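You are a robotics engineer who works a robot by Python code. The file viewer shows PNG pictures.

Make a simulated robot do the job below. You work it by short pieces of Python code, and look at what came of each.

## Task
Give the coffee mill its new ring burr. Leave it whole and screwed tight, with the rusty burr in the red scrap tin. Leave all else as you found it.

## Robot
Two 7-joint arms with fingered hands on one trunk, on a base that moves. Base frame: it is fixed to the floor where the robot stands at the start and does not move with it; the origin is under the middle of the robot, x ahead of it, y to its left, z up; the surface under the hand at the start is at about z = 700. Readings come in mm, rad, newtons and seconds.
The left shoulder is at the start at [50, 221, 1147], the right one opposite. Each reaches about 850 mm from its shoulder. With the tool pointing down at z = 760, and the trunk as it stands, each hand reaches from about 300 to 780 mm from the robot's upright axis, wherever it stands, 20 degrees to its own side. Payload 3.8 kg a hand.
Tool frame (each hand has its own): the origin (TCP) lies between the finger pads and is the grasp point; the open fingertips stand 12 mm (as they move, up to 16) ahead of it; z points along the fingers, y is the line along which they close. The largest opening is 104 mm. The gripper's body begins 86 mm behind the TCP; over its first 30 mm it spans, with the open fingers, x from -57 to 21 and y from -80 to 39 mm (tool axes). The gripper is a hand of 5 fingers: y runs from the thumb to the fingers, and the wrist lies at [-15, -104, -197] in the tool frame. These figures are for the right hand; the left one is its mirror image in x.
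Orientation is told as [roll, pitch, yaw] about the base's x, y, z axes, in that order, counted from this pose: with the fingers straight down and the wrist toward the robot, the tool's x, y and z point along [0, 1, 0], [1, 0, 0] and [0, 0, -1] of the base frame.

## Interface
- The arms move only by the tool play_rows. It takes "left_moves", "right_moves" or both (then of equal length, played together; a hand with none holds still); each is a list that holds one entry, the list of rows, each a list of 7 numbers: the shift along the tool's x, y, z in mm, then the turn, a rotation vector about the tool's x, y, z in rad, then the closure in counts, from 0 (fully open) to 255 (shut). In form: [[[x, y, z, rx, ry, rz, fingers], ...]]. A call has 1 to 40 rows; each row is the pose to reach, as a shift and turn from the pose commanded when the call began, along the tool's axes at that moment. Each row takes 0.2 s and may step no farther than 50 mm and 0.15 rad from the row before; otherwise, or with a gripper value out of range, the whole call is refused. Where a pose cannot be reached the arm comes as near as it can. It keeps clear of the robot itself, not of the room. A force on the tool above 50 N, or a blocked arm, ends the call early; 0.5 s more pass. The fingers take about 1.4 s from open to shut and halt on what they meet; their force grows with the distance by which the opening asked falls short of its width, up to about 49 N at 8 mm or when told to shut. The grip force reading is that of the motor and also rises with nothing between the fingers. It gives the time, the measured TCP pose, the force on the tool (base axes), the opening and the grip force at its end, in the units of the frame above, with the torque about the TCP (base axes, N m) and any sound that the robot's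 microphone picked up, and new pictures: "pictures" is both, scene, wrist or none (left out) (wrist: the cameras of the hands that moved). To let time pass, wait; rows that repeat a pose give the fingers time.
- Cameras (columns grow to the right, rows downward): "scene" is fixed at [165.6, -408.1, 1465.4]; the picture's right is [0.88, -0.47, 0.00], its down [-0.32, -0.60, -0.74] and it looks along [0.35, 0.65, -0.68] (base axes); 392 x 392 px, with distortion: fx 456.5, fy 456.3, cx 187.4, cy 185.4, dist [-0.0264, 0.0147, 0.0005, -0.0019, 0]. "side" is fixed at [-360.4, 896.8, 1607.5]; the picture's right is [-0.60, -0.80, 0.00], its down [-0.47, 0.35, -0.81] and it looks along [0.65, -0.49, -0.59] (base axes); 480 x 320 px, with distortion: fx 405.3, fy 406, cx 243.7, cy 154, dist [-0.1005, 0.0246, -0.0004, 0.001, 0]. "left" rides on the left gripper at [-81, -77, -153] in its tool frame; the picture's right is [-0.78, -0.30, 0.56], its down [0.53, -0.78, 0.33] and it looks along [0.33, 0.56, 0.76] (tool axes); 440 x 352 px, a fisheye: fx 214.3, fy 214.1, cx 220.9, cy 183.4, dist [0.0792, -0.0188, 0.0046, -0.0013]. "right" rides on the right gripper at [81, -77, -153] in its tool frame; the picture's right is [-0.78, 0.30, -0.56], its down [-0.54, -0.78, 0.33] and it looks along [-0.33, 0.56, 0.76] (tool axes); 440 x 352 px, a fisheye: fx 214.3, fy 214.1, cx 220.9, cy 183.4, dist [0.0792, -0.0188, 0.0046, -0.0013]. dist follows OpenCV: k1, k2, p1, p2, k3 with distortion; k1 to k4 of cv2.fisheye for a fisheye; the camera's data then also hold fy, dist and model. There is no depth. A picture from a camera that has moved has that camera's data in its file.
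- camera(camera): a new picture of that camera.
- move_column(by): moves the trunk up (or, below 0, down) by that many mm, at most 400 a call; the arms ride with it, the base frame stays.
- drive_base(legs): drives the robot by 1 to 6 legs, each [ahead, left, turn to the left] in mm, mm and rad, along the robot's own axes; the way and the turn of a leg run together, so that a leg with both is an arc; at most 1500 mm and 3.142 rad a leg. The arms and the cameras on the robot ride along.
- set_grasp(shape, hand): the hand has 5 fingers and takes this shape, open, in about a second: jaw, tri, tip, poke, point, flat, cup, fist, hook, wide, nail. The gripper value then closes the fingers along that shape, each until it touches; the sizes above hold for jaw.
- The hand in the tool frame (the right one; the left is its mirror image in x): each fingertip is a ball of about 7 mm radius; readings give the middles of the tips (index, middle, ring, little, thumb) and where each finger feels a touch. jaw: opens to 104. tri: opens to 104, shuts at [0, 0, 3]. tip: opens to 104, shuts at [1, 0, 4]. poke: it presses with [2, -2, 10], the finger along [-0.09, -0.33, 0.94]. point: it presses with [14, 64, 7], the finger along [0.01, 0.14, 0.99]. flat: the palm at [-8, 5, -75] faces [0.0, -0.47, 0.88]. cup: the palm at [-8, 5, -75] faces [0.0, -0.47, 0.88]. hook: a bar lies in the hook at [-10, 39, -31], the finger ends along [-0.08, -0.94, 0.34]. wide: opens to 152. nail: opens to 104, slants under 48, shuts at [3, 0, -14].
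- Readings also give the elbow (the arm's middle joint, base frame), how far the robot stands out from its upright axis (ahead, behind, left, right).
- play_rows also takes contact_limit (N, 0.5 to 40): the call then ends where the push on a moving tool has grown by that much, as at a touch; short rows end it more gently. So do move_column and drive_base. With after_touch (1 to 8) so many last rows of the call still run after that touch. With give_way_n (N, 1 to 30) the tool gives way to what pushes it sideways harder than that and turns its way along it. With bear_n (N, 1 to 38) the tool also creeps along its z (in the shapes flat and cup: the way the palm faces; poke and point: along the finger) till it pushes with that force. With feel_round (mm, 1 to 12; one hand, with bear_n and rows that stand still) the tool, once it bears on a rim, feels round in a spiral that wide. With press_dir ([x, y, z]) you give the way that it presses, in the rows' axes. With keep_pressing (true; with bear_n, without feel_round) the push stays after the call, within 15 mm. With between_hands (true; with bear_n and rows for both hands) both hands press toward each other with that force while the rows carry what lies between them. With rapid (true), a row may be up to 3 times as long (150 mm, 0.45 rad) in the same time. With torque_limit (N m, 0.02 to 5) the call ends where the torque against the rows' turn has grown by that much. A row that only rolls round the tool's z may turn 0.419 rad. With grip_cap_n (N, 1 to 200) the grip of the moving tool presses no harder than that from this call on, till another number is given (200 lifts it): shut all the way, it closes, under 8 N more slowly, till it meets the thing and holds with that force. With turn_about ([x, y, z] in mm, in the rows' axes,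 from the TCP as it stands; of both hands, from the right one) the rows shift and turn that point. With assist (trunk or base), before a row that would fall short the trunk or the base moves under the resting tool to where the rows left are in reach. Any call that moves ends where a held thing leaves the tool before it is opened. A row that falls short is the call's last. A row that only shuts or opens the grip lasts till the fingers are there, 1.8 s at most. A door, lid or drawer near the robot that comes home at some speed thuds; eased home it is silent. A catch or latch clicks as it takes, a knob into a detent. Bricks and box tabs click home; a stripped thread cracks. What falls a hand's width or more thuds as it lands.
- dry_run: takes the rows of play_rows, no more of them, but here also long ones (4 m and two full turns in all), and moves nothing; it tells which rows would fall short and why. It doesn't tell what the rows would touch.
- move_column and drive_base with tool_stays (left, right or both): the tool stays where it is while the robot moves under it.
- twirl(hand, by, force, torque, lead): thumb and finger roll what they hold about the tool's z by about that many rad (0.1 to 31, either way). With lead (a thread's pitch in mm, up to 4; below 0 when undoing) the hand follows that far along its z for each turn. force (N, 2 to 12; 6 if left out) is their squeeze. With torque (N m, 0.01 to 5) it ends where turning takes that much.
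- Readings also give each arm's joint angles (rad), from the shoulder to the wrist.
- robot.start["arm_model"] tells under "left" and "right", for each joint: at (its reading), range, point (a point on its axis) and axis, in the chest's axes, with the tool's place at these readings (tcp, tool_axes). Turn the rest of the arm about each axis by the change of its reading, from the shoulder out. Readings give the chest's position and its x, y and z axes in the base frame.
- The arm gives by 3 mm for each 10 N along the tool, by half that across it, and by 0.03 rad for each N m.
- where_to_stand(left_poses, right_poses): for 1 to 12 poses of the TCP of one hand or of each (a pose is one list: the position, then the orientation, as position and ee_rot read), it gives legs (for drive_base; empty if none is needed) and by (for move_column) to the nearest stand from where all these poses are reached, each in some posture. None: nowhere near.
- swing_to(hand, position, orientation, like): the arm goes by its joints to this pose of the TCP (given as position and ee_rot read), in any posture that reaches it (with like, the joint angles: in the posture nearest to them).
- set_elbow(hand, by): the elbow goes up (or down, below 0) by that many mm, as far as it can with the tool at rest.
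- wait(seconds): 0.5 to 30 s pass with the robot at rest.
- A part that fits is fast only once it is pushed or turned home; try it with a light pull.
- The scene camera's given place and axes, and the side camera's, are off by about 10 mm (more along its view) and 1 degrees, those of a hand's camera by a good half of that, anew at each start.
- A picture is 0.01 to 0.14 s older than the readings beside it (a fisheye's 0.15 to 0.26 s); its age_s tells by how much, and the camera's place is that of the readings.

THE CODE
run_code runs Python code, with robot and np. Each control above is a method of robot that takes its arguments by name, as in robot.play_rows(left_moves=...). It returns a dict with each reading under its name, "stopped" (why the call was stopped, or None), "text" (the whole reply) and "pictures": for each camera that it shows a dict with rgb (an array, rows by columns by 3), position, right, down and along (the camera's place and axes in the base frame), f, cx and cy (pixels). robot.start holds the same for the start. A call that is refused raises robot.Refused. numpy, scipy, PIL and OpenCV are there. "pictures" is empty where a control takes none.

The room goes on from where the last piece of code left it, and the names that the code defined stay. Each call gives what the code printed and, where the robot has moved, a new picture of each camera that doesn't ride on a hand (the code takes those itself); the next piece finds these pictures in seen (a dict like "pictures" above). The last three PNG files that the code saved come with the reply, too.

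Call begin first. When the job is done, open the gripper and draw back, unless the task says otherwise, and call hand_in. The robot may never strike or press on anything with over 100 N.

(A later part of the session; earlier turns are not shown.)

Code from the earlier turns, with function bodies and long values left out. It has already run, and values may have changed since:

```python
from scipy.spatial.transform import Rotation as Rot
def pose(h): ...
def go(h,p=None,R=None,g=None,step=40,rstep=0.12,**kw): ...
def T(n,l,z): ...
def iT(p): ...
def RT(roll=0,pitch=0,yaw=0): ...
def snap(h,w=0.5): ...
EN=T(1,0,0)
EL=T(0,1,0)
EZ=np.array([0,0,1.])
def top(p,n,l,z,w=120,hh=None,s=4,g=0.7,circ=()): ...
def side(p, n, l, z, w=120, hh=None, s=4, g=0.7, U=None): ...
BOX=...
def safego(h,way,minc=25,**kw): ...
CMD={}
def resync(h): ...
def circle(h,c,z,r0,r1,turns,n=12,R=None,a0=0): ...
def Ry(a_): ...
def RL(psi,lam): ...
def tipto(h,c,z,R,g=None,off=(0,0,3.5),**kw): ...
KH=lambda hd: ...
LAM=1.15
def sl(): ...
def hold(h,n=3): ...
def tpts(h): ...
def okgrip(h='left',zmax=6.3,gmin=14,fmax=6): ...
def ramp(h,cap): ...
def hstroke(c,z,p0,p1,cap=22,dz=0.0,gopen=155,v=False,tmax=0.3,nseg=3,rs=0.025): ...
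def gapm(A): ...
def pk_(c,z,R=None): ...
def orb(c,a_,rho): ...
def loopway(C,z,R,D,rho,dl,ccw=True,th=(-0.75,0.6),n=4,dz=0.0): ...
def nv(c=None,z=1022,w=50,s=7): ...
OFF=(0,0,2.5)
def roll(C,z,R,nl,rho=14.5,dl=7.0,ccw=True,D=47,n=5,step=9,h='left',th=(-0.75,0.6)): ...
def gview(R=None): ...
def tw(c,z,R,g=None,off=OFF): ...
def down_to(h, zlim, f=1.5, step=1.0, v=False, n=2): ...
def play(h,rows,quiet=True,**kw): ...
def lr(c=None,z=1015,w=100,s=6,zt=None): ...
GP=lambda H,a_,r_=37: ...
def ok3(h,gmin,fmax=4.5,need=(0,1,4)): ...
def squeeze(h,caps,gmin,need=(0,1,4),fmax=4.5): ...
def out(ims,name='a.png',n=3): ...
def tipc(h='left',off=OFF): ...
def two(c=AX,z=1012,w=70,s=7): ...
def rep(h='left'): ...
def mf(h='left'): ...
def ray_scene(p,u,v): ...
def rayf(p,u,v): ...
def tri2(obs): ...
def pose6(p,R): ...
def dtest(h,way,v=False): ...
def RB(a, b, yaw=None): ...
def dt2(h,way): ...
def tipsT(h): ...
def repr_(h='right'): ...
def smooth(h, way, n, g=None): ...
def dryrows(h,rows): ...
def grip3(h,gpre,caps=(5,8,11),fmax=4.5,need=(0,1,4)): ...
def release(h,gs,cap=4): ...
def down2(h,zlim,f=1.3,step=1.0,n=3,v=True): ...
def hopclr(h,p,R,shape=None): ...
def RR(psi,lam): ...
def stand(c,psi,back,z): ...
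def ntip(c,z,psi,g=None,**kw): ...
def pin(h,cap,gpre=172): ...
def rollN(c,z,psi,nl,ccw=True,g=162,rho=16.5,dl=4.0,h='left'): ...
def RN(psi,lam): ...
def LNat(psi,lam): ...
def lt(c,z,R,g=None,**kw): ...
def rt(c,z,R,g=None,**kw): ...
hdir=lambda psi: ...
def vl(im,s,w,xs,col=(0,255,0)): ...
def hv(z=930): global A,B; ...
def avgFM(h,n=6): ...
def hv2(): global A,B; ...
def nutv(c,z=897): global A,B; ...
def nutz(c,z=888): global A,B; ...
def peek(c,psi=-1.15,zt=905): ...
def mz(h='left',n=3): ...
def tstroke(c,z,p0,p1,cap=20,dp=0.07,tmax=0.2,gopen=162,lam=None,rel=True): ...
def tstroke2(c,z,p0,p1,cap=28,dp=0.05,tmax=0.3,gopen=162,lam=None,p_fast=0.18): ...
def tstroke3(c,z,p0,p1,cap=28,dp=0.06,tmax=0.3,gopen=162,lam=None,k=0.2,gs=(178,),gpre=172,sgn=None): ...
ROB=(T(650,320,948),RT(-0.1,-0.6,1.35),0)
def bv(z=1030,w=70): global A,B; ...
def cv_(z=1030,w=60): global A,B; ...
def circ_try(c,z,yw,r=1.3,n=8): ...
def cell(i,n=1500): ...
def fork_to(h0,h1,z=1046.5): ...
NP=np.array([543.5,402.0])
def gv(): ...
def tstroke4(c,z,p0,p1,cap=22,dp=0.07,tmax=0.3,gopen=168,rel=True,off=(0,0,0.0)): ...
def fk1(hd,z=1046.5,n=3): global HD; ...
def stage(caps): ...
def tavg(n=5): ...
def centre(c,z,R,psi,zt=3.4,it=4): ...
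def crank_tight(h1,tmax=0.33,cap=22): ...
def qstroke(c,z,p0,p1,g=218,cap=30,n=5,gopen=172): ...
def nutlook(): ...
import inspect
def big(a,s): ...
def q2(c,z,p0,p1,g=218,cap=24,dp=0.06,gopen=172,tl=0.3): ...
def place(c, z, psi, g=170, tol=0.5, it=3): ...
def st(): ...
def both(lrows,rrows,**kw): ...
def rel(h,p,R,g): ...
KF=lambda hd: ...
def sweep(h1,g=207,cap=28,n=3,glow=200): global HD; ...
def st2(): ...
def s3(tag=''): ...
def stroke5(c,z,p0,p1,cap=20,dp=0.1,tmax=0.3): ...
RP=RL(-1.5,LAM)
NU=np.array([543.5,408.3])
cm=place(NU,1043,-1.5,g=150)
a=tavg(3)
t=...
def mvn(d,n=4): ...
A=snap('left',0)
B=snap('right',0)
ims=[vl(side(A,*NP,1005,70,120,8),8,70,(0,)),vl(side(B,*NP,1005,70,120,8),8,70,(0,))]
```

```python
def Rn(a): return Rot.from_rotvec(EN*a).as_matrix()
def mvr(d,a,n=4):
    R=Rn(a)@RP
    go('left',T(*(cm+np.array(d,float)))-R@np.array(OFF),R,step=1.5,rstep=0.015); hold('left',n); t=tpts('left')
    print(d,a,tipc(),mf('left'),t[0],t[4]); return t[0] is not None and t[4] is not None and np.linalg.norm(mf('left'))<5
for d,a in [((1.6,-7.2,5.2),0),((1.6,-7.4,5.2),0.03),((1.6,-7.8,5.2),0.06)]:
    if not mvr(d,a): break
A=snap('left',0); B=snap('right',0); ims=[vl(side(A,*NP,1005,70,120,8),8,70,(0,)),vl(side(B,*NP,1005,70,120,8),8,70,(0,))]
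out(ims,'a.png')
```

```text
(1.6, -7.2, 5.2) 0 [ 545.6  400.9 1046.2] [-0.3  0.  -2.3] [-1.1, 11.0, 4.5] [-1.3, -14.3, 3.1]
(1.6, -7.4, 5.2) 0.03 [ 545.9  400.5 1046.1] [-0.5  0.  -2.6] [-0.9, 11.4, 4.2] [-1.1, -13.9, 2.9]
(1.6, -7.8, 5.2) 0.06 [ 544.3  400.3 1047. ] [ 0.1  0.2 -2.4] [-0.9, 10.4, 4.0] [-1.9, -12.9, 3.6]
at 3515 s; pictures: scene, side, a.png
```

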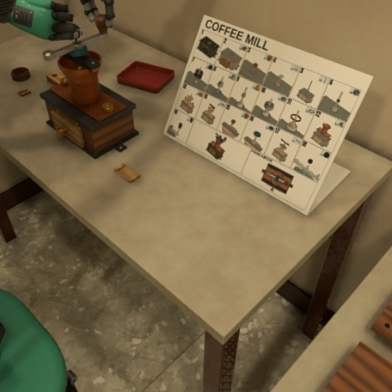

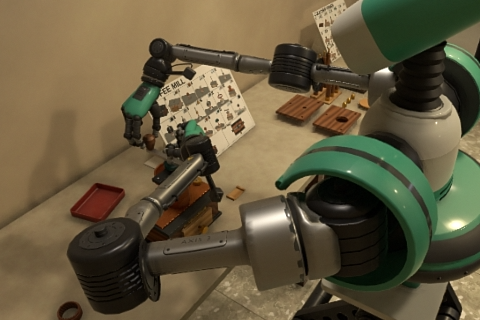

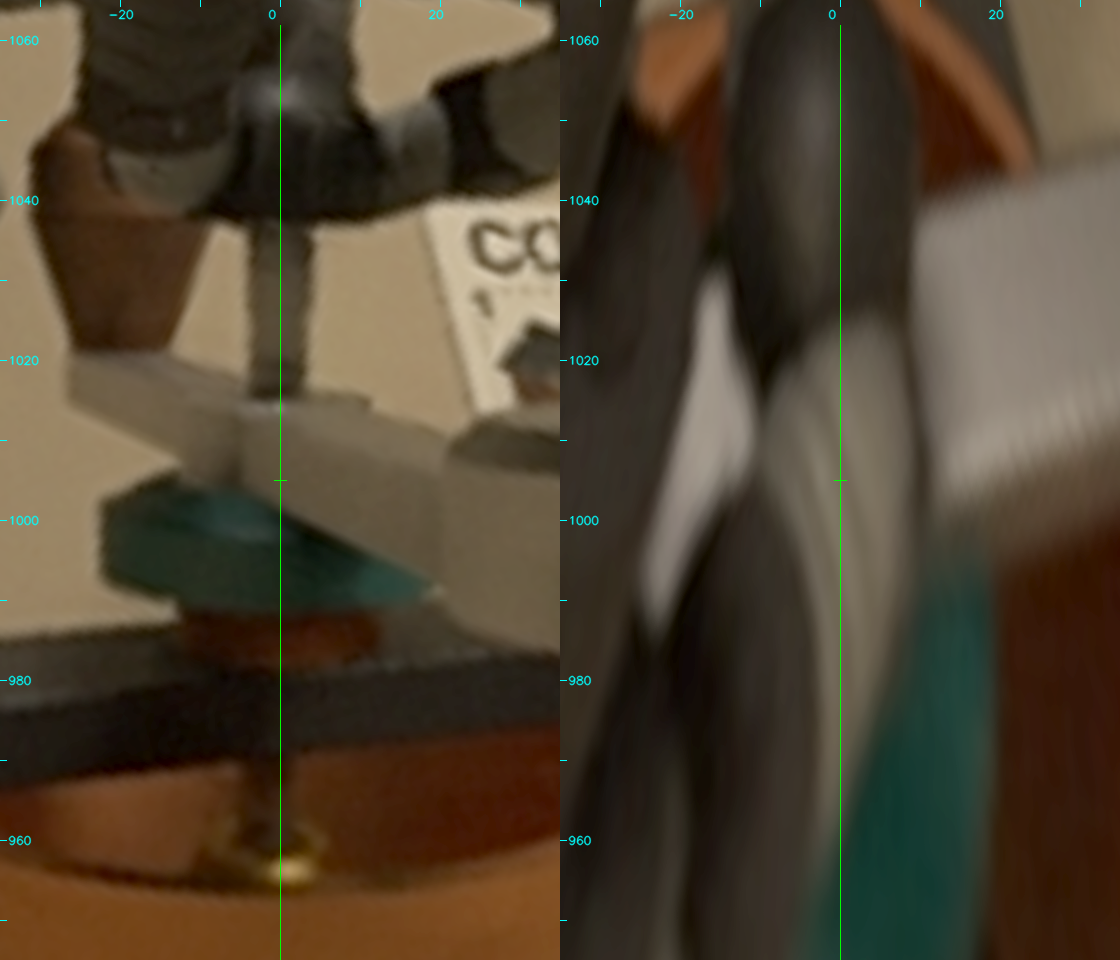

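```python
for dz in (5.2,3.8,2.4,1.0,-0.5,-2,-3.5,-5,-6.5,-8):
    if not mvr((1.6,-7.4,dz),0.04,n=3): break
    if mf('left')[2]>0.8: break
A=snap('left',0); B=snap('right',0); ims=[vl(side(A,*NP,1005,70,120,8),8,70,(0,)),top(B,*NP,1016,120,120,8,circ=(12,))]
out(ims,'a.png')
```

```text
(1.6, -7.4, 5.2) 0.04 [ 543.2  400.3 1048. ] [-0.  -0.3 -2.3] [-2.1, 11.9, 4.4] [-0.7, -12.2, 2.8]
(1.6, -7.4, 3.8) 0.04 [ 543.7  401.7 1047. ] [ 0.3  0.1 -2.1] [-1.3, 11.3, 4.1] [-1.0, -12.2, 3.7]
(1.6, -7.4, 2.4) 0.04 [ 543.2  400.6 1045.8] [-0.1 -0.1 -0.3] [-1.2, 10.4, 4.0] [0.2, -12.9, 2.6]
(1.6, -7.4, 1.0) 0.04 [ 545.   401.5 1044.9] [-0.  -0.4  1.6] [-0.9, 10.5, 4.4] [0.3, -12.9, 2.7]
at 3520 s; pictures: scene, side, a.png
```

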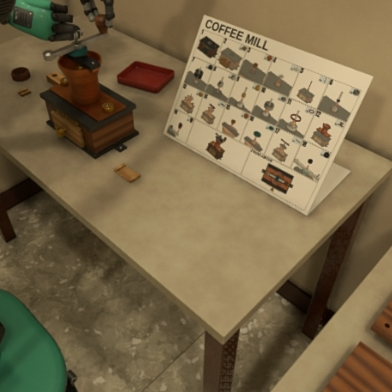

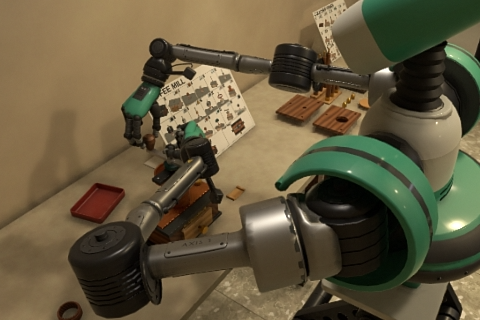

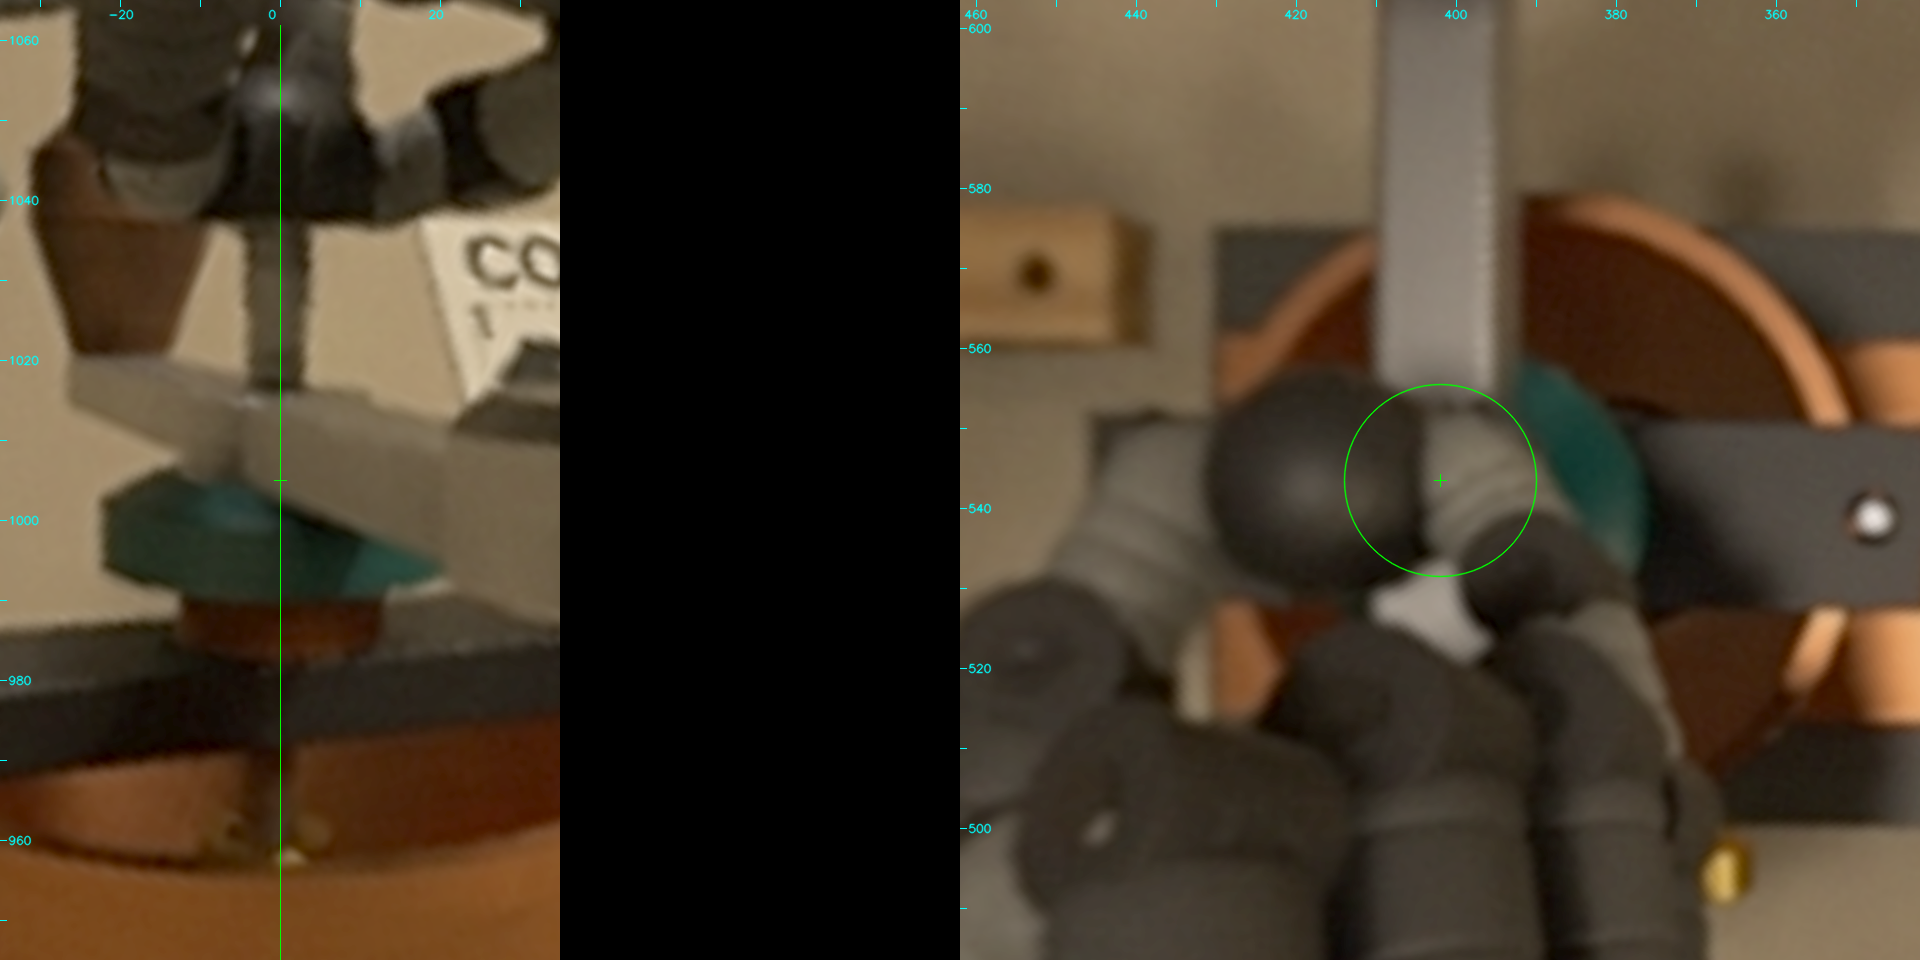

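```python
def poke(dn,dl,a,dzs=(3.4,2.0,0.6,-0.8,-2.2,-3.6,-5,-6.4)):
    if not mvr((dn,dl,5.0),a,n=2): return None
    for dz in dzs:
        if not mvr((dn,dl,dz),a,n=3): return None
        if mf('left')[2]>0.3: break
    return dz
mvr((1.6,-7.4,5.0),0.04,n=2)
dz=poke(-0.5,-7.0,0.03)
A=snap('left',0); B=snap('right',0); ims=[vl(side(A,*NP,1005,70,120,8),8,70,(0,)),top(B,*NP,1016,120,120,8,circ=(12,))]
out(ims,'a.png')
```

```text
(1.6, -7.4, 5.0) 0.04 [ 544.9  402.1 1046.6] [-0.3 -0.2 -1.4] [-1.2, 11.2, 3.9] [-0.2, -12.8, 2.9]
(-0.5, -7.0, 5.0) 0.03 [ 541.4  401.5 1047.3] [ 0.2 -0.2 -2.5] [-1.0, 10.7, 3.3] [0.2, -13.6, 3.0]
(-0.5, -7.0, 3.4) 0.03 [ 541.7  401.6 1045.7] [ 0.5  0.2 -0.3] [-1.5, 10.9, 3.8] [-0.8, -12.6, 3.7]
(-0.5, -7.0, 2.0) 0.03 [ 541.8  401.2 1045.5] [0.4 0.1 1.9] [-1.3, 10.4, 3.2] [0.9, -13.2, 2.5]
at 3526 s; pictures: scene, side, a.png
```

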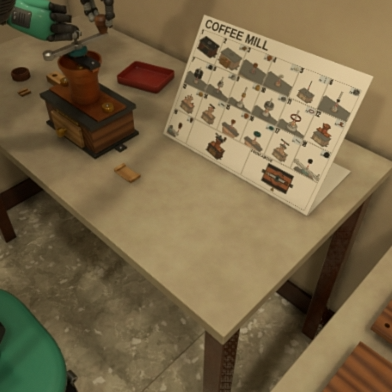

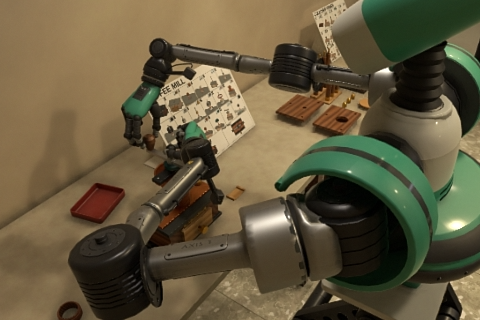

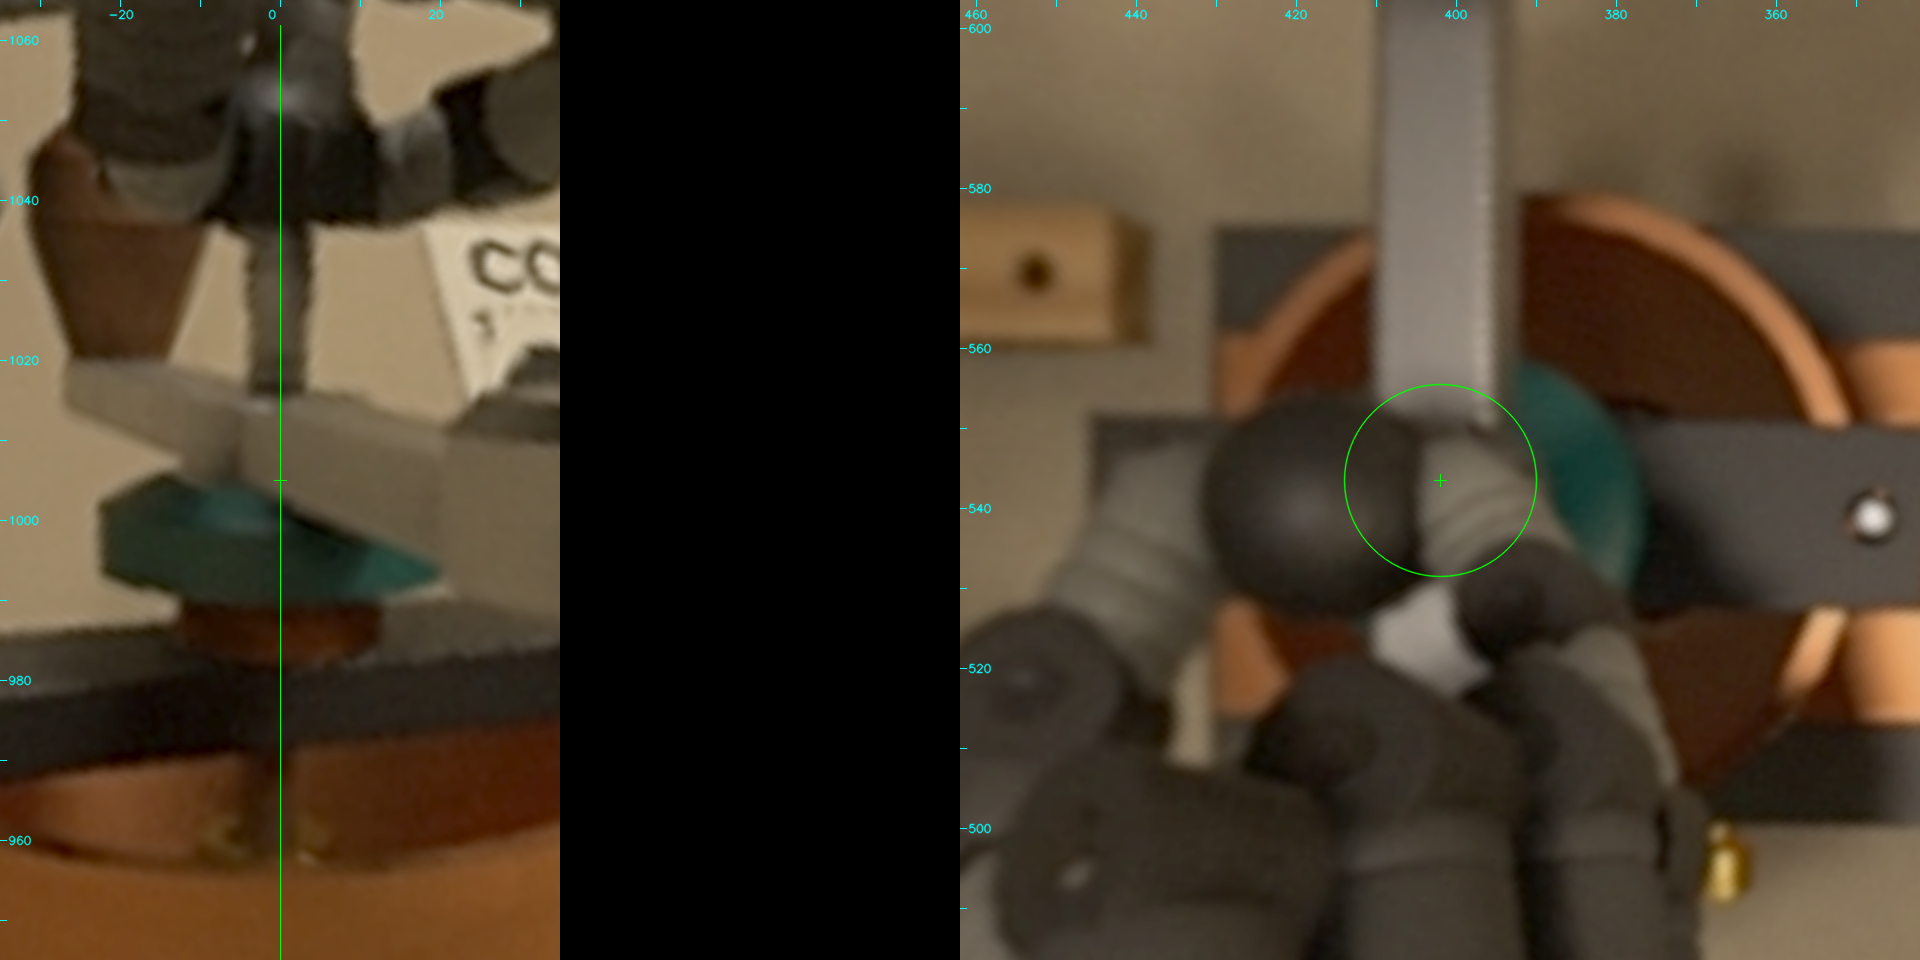

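```python
mvr((-0.5,-7.0,5.2),0.03,n=2); mvr((0.4,-6.8,5.2),0.01,n=4)
def shaftview():
    A=snap('left',0); im=side(A,*NP,995,50,110,10,g=0.55); return vl(im,10,50,(-3.5,0,3.5))
ims=[shaftview()]
dz=poke(0.4,-6.8,0.01)
ims.append(shaftview()); B=snap('right',0); ims.append(top(B,*NP,1016,100,100,8,circ=(12,)))
out(ims,'a.png')
```

```text
(-0.5, -7.0, 5.2) 0.03 [ 543.3  402.  1047.2] [-0.2  0.3 -1.2] [-1.3, 11.2, 4.2] [-1.2, -13.3, 3.6]
(0.4, -6.8, 5.2) 0.01 [ 543.   401.9 1047.6] [-0.1  0.1 -1.9] [-0.9, 10.8, 4.1] [-0.7, -13.1, 2.9]
(0.4, -6.8, 5.0) 0.01 [ 543.1  402.5 1047.3] [ 0.1 -0.  -0.9] [-0.5, 11.5, 4.8] [-1.3, -13.1, 3.4]
(0.4, -6.8, 3.4) 0.01 [ 543.8  401.6 1046.3] [ 0.  -0.2  1.1] [-0.6, 11.4, 4.1] [-0.5, -12.6, 3.7]
at 3531 s; pictures: scene, side
```

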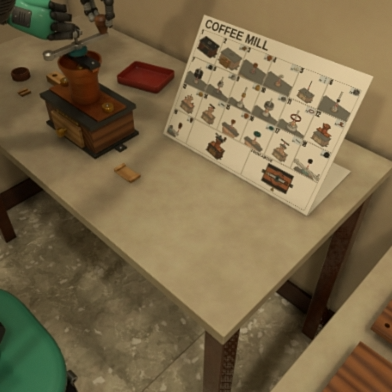

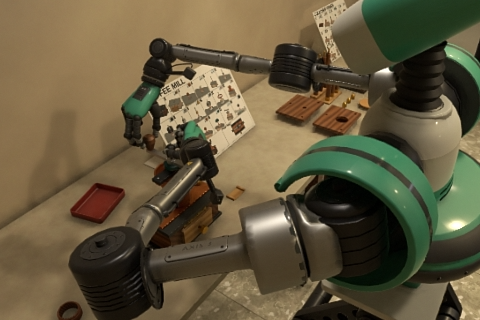

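```python
out(ims[:2],'a.png'); out(ims[2:],'b.png')
```

```text
at 3531 s; pictures: a.png, b.png
```

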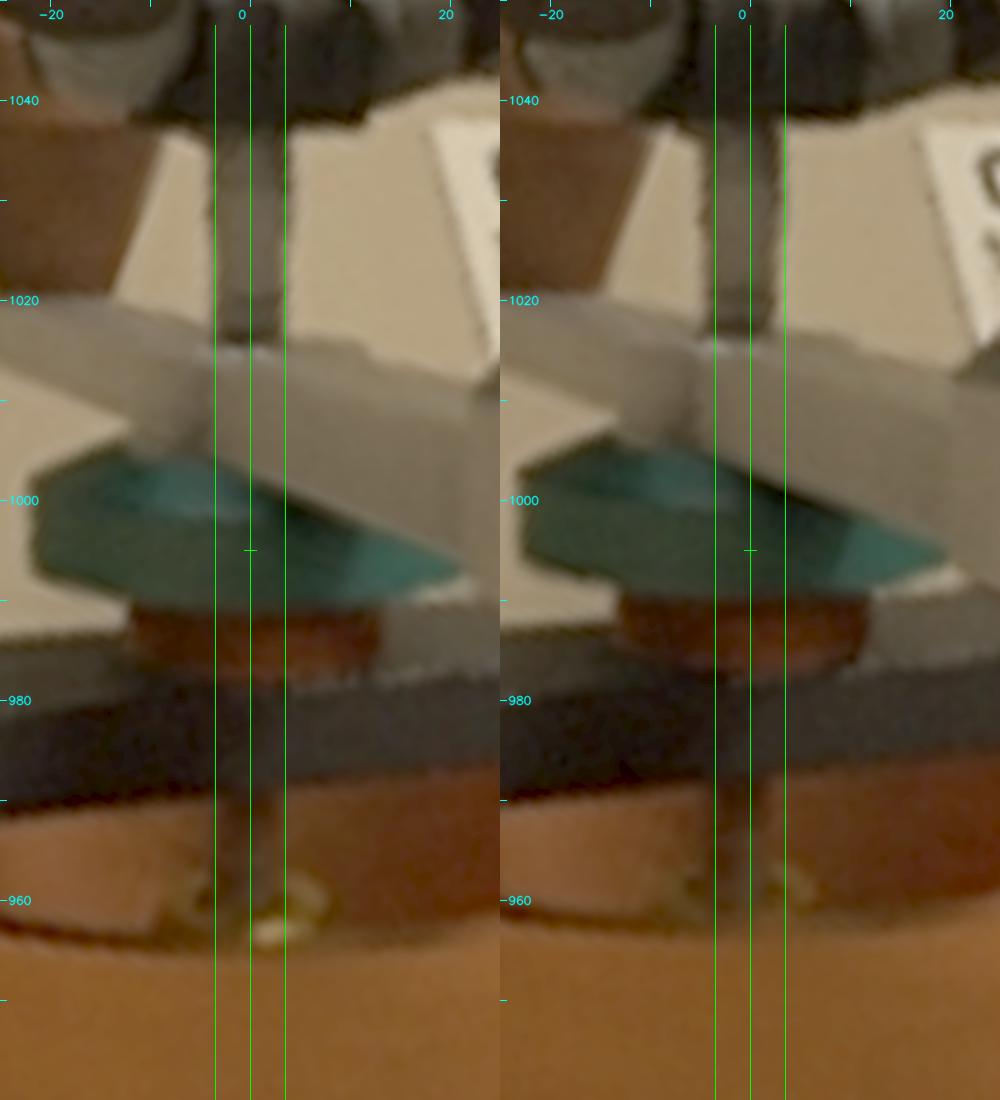

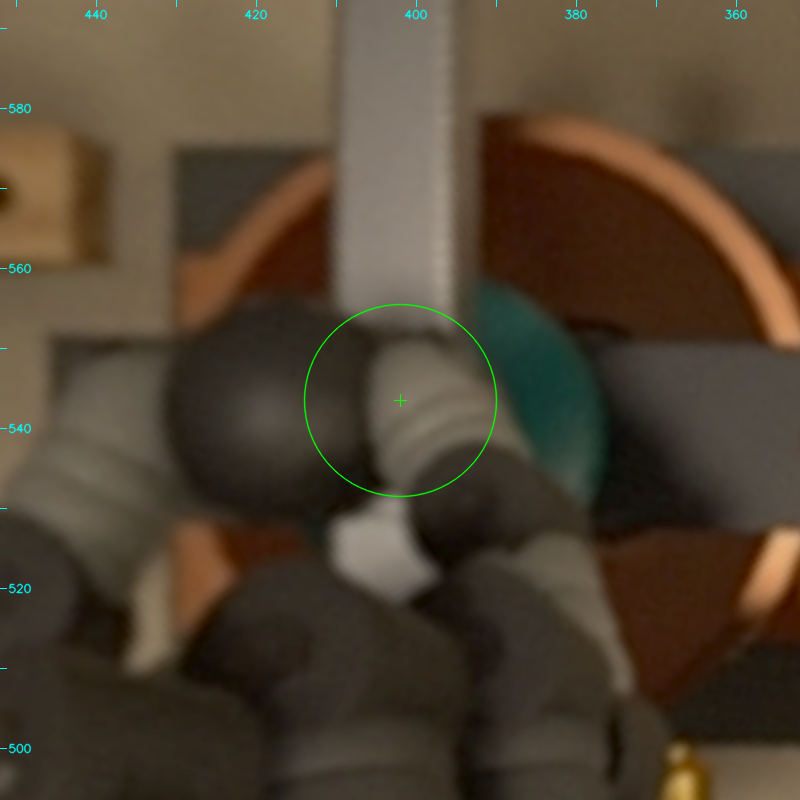

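```python
DZ=3.4; found=False; c0=np.array([0.4,-7.3])
Rr=Rn(0.01)@RP
for r_ in (1.2,2.2,3.2):
    for th in np.arange(0,2*np.pi-0.01,np.pi/4):
        d=c0+r_*np.array([np.cos(th),np.sin(th)])
        go('left',T(*(cm+np.array([d[0],d[1],DZ])))-Rr@np.array(OFF),Rr,step=1.2); hold('left',2); t=tpts('left'); F=mf('left')
        print(r_,round(th,1),DZ,tipc().round(1),F,t[0],t[4])
        if t[0] is None or t[4] is None or np.linalg.norm(F)>5: found=None; break
        if F[2]<-0.6:
            for k in range(3):
                DZ-=1.2; go('left',T(*(cm+np.array([d[0],d[1],DZ])))-Rr@np.array(OFF),Rr,step=1.2); hold('left',2); F=mf('left'); print('   down',round(DZ,1),F)
                if F[2]>0.3: break
            else: found=True
            if found: break
        elif F[2]>2.0: DZ+=0.6
    if found is not False: break
print(found,d,DZ)
out([shaftview()],'a.png')
```

```text
1.2 0.0 3.4 [ 543.4  401.4 1046.3] [-0.4  0.4  0.1] [-0.6, 11.1, 4.2] [0.1, -12.9, 3.2]
1.2 0.8 3.4 [ 543.3  402.6 1046.7] [-0.2 -0.1  0.9] [-0.8, 10.5, 3.8] [-0.1, -12.5, 2.9]
1.2 1.6 3.4 [ 543.1  402.9 1046.7] [ 0.4 -0.9 -0.2] [-1.0, 10.6, 3.8] [-0.3, -13.1, 3.4]
1.2 2.4 3.4 [ 543.4  401.9 1047.6] [ 0.1 -0.1  0.6] [-0.8, 11.6, 4.8] [0.3, -12.6, 2.4]
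1.2 3.1 3.4 [ 542.2  401.  1046.7] [0.5 0.5 0.7] [-1.0, 11.3, 4.5] [0.5, -13.3, 3.2]
1.2 3.9 3.4 [ 542.1  401.  1046.7] [0.3 0.2 0.6] [-0.4, 11.0, 4.5] [0.1, -13.2, 2.4]
1.2 4.7 3.4 [ 541.4  400.5 1046.9] [-0.1  0.3  0.8] [-0.8, 10.9, 4.2] [1.1, -14.7, 2.7]
1.2 5.5 3.4 [ 541.4  400.5 1046.9] [0.3 0.2 0.7] [-1.0, 11.4, 4.2] [0.1, -14.1, 3.3]
2.2 0.0 3.4 [ 544.4  400.  1045.8] [-0.9  0.   1.1] [-1.1, 10.9, 5.0] [0.2, -14.2, 2.6]
2.2 0.8 3.4 [ 545.1  402.5 1046.3] [-0.1 -1.1  0.5] [-1.1, 11.0, 4.5] [-0.4, -13.6, 3.0]
2.2 1.6 3.4 [ 541.2  402.6 1047. ] [-1.9 -1.1  0.7] [-0.8, 8.7, 5.4] [0.4, -11.7, 4.3]
2.2 2.4 3.4 [ 541.5  402.  1046.8] [-1.6 -0.9  1. ] [2.4, 8.4, 6.9] [0.5, -11.4, 4.3]
2.2 3.1 3.4 [ 541.   402.  1046.4] [-1.4 -0.4  0.5] [2.0, 9.4, 7.8] [1.4, -12.4, 4.4]
2.2 3.9 3.4 [ 540.6  401.7 1046.4] [-1.2  0.6  0.7] [1.8, 9.3, 8.4] [0.6, -11.3, 5.4]
2.2 4.7 3.4 [ 542.3  399.9 1047.8] [-2.2 -0.2  0.9] [2.8, 9.1, 9.9] [5.2, -13.3, 10.1]
2.2 5.5 3.4 [ 542.9  399.9 1047. ] [-4.   0.1  2.2] [2.6, 9.0, 10.0] [4.9, -12.6, 9.4]
3.2 0.0 4.0 [ 543.3  401.8 1048.3] [-3.9 -1.  -0.3] [3.4, 9.4, 10.4] [4.2, -12.8, 9.7]
3.2 0.8 4.0 [ 542.5  402.  1047.3] [-2.8 -1.6  1. ] [2.8, 9.9, 10.2] [4.2, -12.2, 10.0]
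3.2 1.6 4.0 [ 542.2  402.9 1048.4] [-1.3 -2.2  0.9] [2.6, 10.6, 9.9] [4.7, -12.1, 10.2]
3.2 2.4 4.0 [ 541.8  402.9 1046. ] [-0.5 -0.8  1. ] [3.3, 10.2, 9.6] [5.2, -12.0, 9.5]
3.2 3.1 4.0 [ 538.5  402.3 1046.8] [-0.6  0.9  0.1] [3.6, 9.0, 11.7] [6.7, -12.8, 10.4]
3.2 3.9 4.0 [ 540.3  399.4 1047.6] [-1.5  0.7 -0.2] [3.1, 8.0, 10.7] [5.9, -14.2, 11.3]
3.2 4.7 4.0 [ 541.1  396.9 1046.4] [-3.   0.9  0.1] [4.1, 6.5, 10.8] [6.0, -14.3, 10.3]
3.2 5.5 4.0 [ 541.1  398.9 1047. ] [-4.8  0.1 -0. ] [2.8, 8.1, 10.0] [5.9, -13.8, 10.9]
False [ 2.7 -9.6] 4.0
at 3562 s; pictures: scene, side, a.png
```

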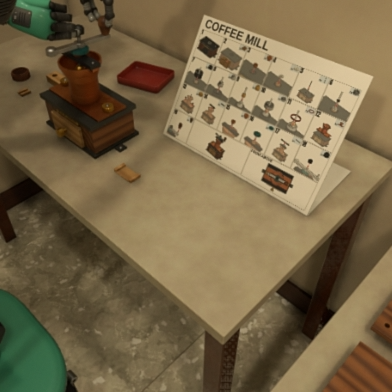

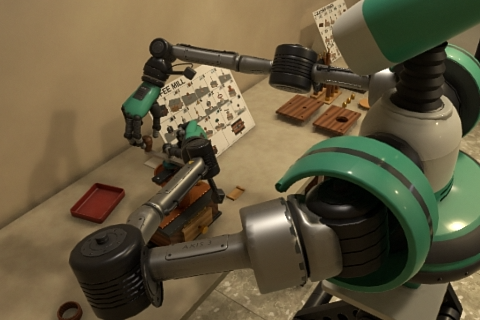

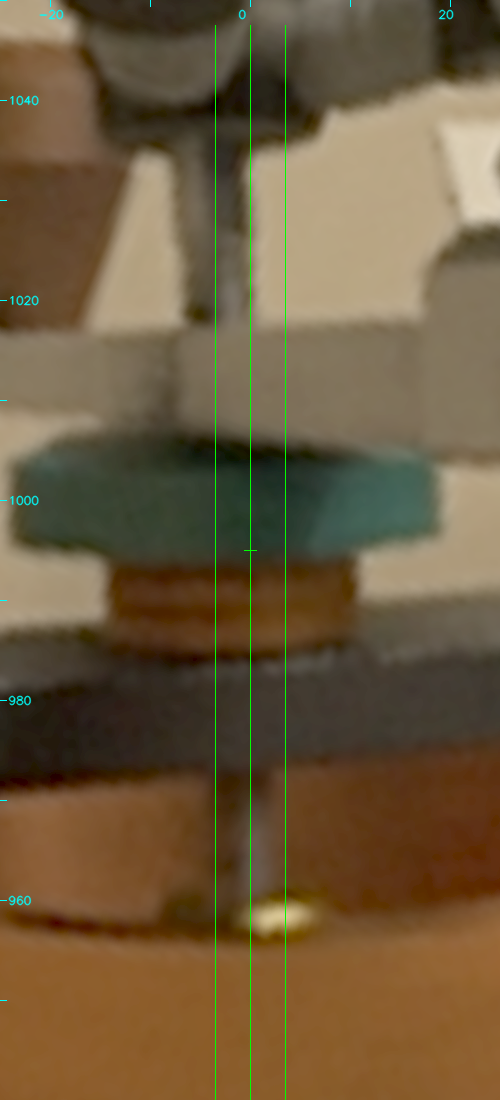

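```python
play('left',[[0,0,0,0,0,0,160]]); hold('left',2); resync('left'); rep()
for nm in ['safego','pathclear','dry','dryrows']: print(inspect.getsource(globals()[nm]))
def campose(h,p,R):
    s=1 if h=='right' else -1
    return iT(p+R@np.array([81*s,-77,-153.])), iT(R@np.array([-0.33*s,0.56,0.76])*100)/100
print(campose('right',*ROB), iT(pose('right')[0]))
B=snap('right',0); out([shaftview(),top(B,*NP,1016,100,100,8,circ=(12,))],'a.png')
```

```text
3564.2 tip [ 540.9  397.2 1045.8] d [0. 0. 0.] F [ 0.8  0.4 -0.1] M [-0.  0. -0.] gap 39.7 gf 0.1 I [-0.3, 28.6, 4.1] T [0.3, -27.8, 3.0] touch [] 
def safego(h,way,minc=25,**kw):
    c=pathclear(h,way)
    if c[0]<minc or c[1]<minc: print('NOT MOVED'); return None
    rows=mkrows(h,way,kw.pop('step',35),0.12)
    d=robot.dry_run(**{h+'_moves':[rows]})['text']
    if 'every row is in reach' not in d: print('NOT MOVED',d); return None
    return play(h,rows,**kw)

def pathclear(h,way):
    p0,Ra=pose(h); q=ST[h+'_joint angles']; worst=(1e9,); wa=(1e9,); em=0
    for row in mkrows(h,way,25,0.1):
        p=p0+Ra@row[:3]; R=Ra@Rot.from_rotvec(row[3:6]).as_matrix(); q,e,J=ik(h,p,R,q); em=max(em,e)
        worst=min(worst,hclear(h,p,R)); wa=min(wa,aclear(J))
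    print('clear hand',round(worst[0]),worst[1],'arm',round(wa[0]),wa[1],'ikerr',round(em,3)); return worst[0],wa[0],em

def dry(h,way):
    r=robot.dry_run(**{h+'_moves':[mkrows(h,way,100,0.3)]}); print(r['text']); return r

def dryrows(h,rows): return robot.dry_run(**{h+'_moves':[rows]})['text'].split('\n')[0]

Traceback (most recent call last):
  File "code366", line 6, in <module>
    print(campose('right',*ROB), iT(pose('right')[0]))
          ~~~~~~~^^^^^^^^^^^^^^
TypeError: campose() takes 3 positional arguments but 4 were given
at 3564 s; pictures: scene, side
```

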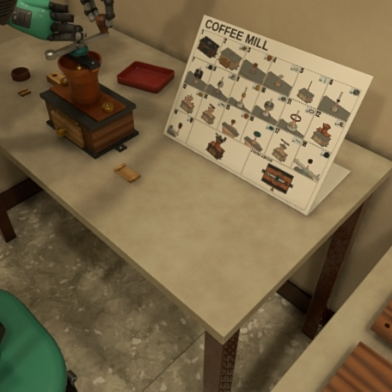

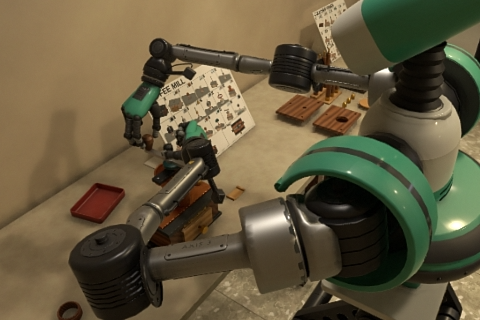

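```python
def campose(h,p,R):
    s=1 if h=='right' else -1
    return iT(p+R@np.array([81*s,-77,-153.])), iT(R@np.array([-0.33*s,0.56,0.76])*100)/100
print(ROB[2:],campose('right',*ROB[:2]), iT(pose('right')[0]))
print(BOX)
B=snap('right',0); out([shaftview(),top(B,*NP,1016,100,100,7,circ=(12,))],'a.png')
```

```text
(0,) (array([ 524.7,  199.6, 1023.5]), array([ 0.6,  0.8, -0.3])) [ 619.8  406.2 1046.8]
{'base': ([475, 295, 770], [613, 510, 878]), 'hop': ([493, 340, 870], [594, 464, 990]), 'crank': ([458, 380, 985], [637, 428, 1062]), 'table': ([350, -170, 700], [950, 1000, 778]), 'rack': ([600, 575, 770], [636, 690, 800]), 'tin': ([740, 420, 770], [870, 570, 800]), 'sheet': ([665, -170, 770], [800, 255, 850]), 'crankp': ([482, 108, 780], [508, 288, 845]), 'studs': ([538, 312, 870], [550, 492, 895]), 'sheet2': ([690, -170, 770], [800, 255, 920]), 'sheet3': ([714, -170, 770], [800, 255, 1045])}
at 3564 s; pictures: a.png
```

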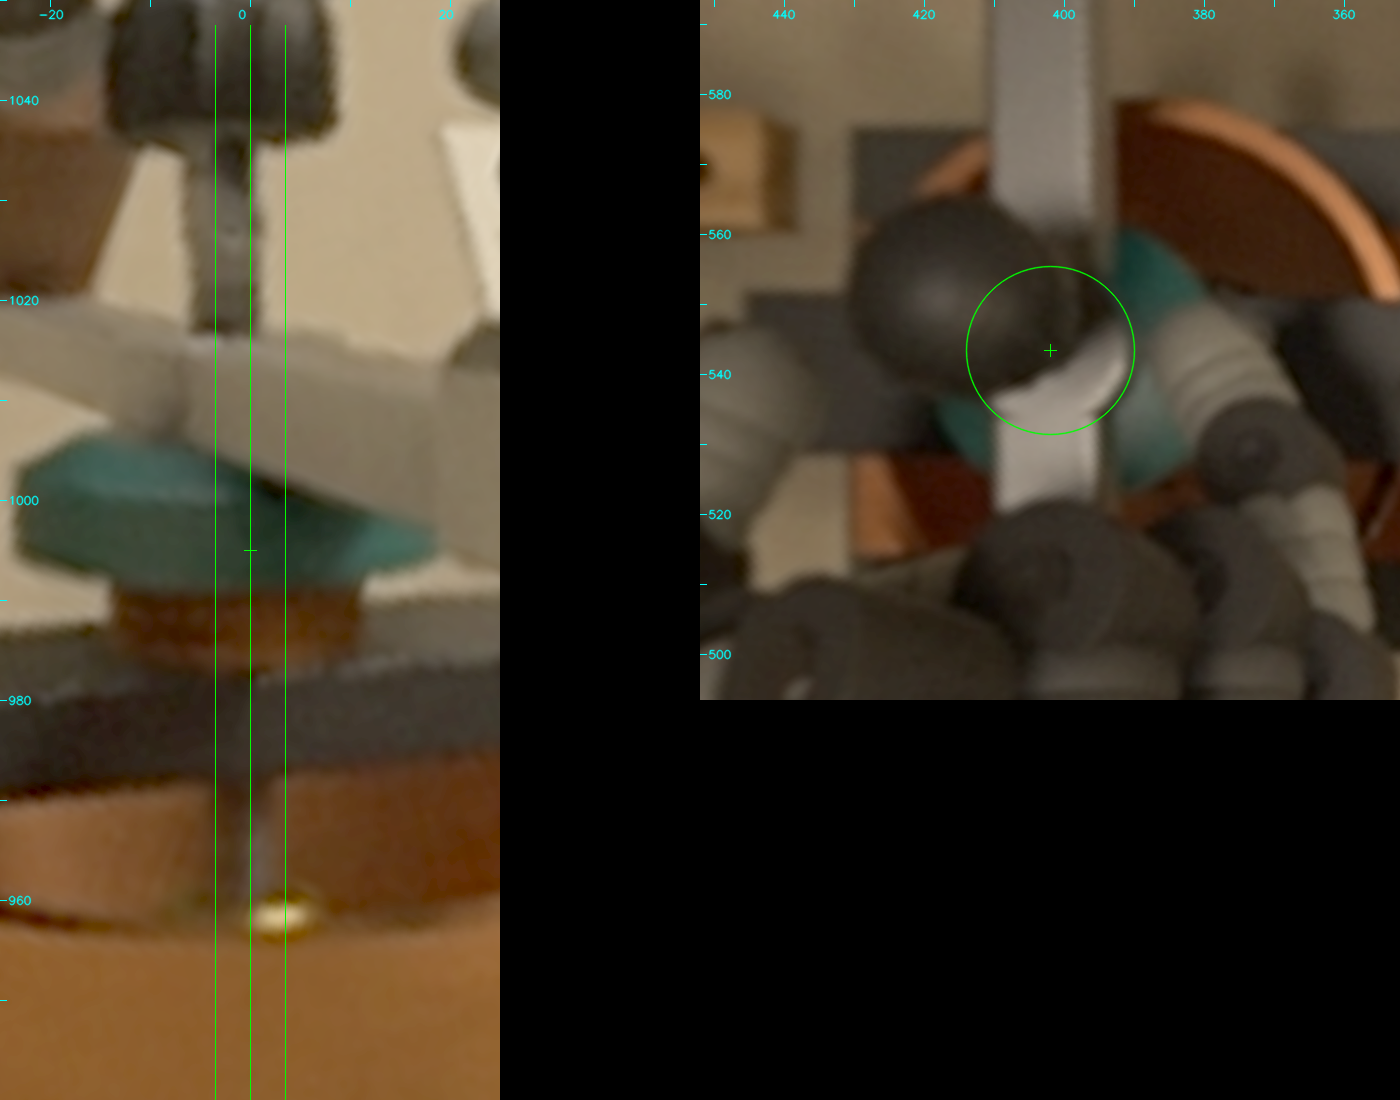

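```python
resync('right')
p,R=CMD['right']; go('right',p+EZ*40,R,step=15,contact_limit=3); hold('right',1); resync('right'); print(iT(pose('right')[0]))
ROB2=(T(622,297,968),RT(-0.1,-0.6,1.1)); print(campose('right',*ROB2))
r=safego('right',[(T(615,330,1087),RT(0,0,1.3),None),(T(620,295,1040),RT(-0.05,-0.3,1.2),None),(ROB2[0],ROB2[1],None)],minc=20,step=25)
hold('right',3); resync('right'); repr_('right')
def shaft2():
    A=snap('left',0); B=snap('right',0)
    return [vl(side(X,*NP,1000,50,120,9,g=0.55),9,50,(-3.5,0,3.5)) for X in (A,B)]
out(shaft2(),'a.png')
```

```text
[ 620.9  406.2 1088.2]
(array([ 470.8,  211.3, 1043.5]), array([ 0.8,  0.6, -0.3]))
clear hand 3 crank arm 132 sheet3 ikerr 0.0
NOT MOVED
3567.3 tcp [ 620.9  406.2 1088.1] d [0. 0. 0.] mF [-0.1  0.2  0. ] M [-0.01, 0.0, -0.01] gap 36.9 gf 0.0 tips [[8.8, 24.7, 3.9], [-7.3, 26.0, 4.0], [-0.1, -27.1, 2.7]] 
     touch []
at 3567 s; pictures: scene, side, a.png
```

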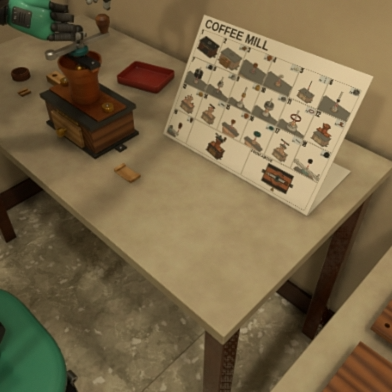

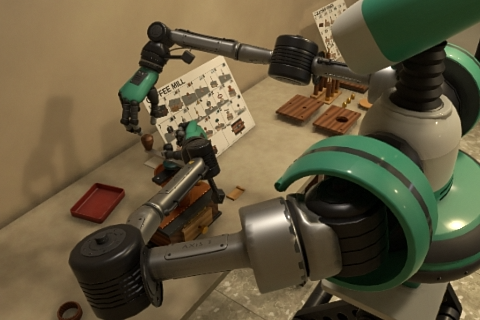

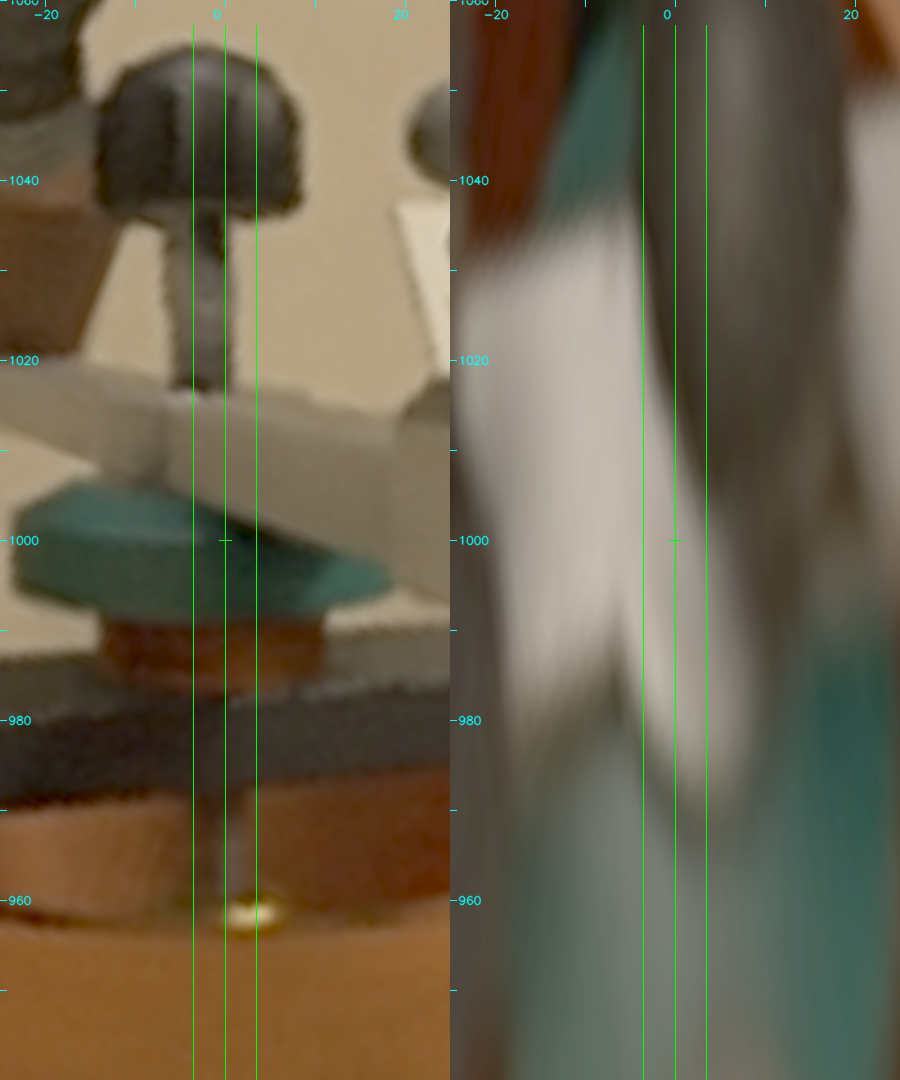

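```python
p,R=CMD['right']; go('right',p+EZ*18,R,step=15); hold('right',1)
r=safego('right',[(T(615,300,1106),RT(0,0,1.3),None),(T(620,285,1040),RT(-0.05,-0.3,1.2),None),(ROB2[0]-EL*8,ROB2[1],None)],minc=12,step=25)
hold('right',3); resync('right'); repr_('right')
out(shaft2(),'a.png')
```

```text
clear hand 24 crank arm 51 sheet3 ikerr 0.227
3572.0 tcp [622.6 289.3 966.9] d [0. 0. 0.] mF [-0.2 -0.2 -0. ] M [0.0, 0.04, -0.03] gap 36.9 gf 0.0 tips [[8.8, 24.7, 3.9], [-7.3, 26.0, 4.0], [-0.1, -27.1, 2.7]] 
     touch []
at 3572 s; pictures: scene, side, a.png
```

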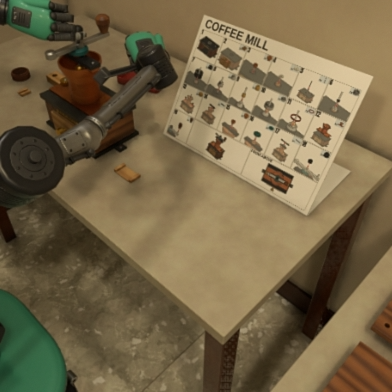

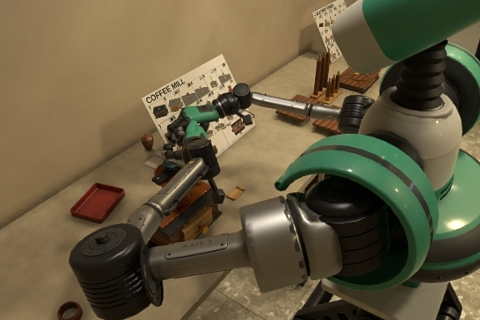

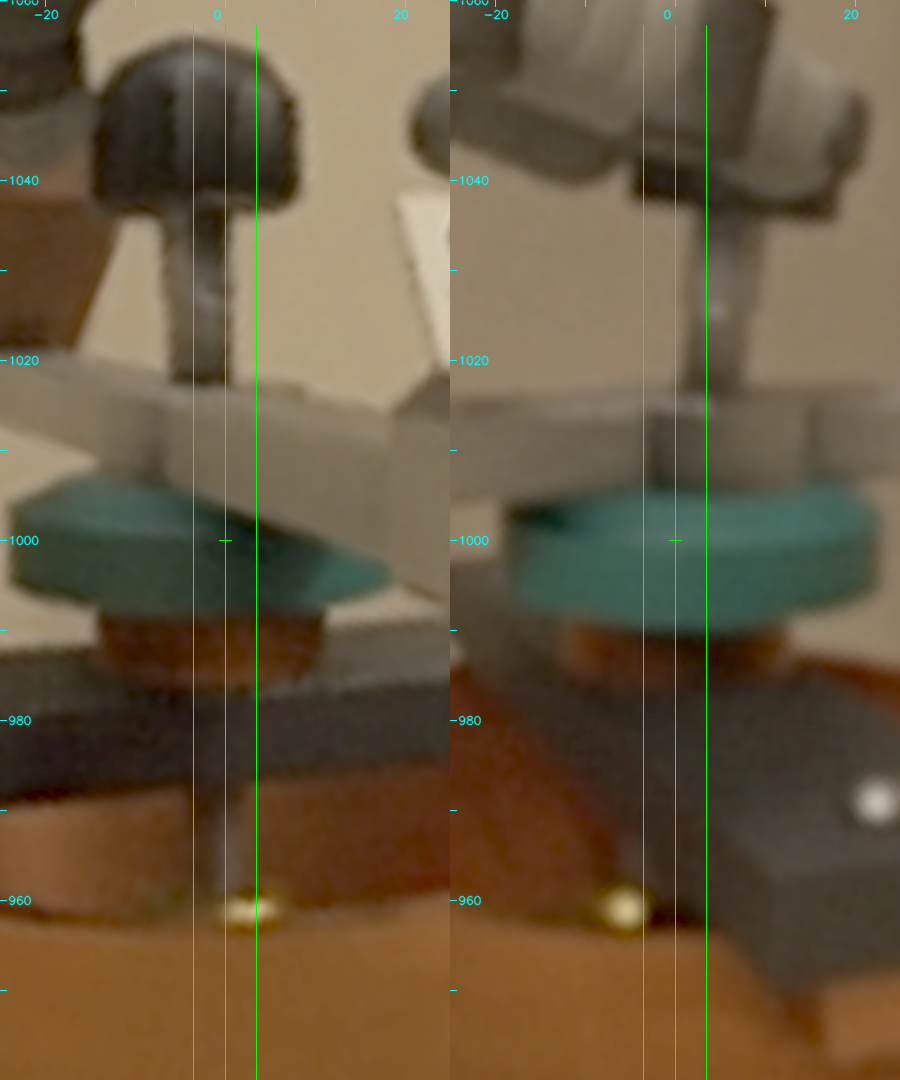

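```python
RP=RL(-1.5,LAM)
cm=place((550.6,404.0),1043,-1.5,g=165); print(cm); rep()
play('left',[[0,0,0,0,0,0,255]],grip_cap_n=4); hold('left',2); a=tavg(3); print(a,mf('left'))
ims=[]
if a is not None and abs(a[:,2].mean()-3.0)<1.2:
    play('left',[[0,0,0,0,0,0,255]]*2,grip_cap_n=7)
    for d in [(0,0,1.5),(0,0,3.0),(-2,0,3.4),(-4,0,3.4),(-6,0,3.4)]:
        if not mvr(d,0,n=2): break
out(shaft2(),'a.png')
```

```text
[ 545.9  401.8 1041.9]
3575.9 tip [ 550.2  404.3 1043.8] d [4.6 2.3 1.2] F [-0.1  0.7  0. ] M [-0.  0.  0.] gap 39.2 gf 0.0 I [-0.6, 26.0, 4.3] T [0.0, -26.2, 2.4] touch [] 
[[ -0.5  13.3   4.8]
 [  0.3 -12.    3.9]] [-0.2 -0.9 -0.7]
at 3579 s; pictures: scene, side, a.png
```

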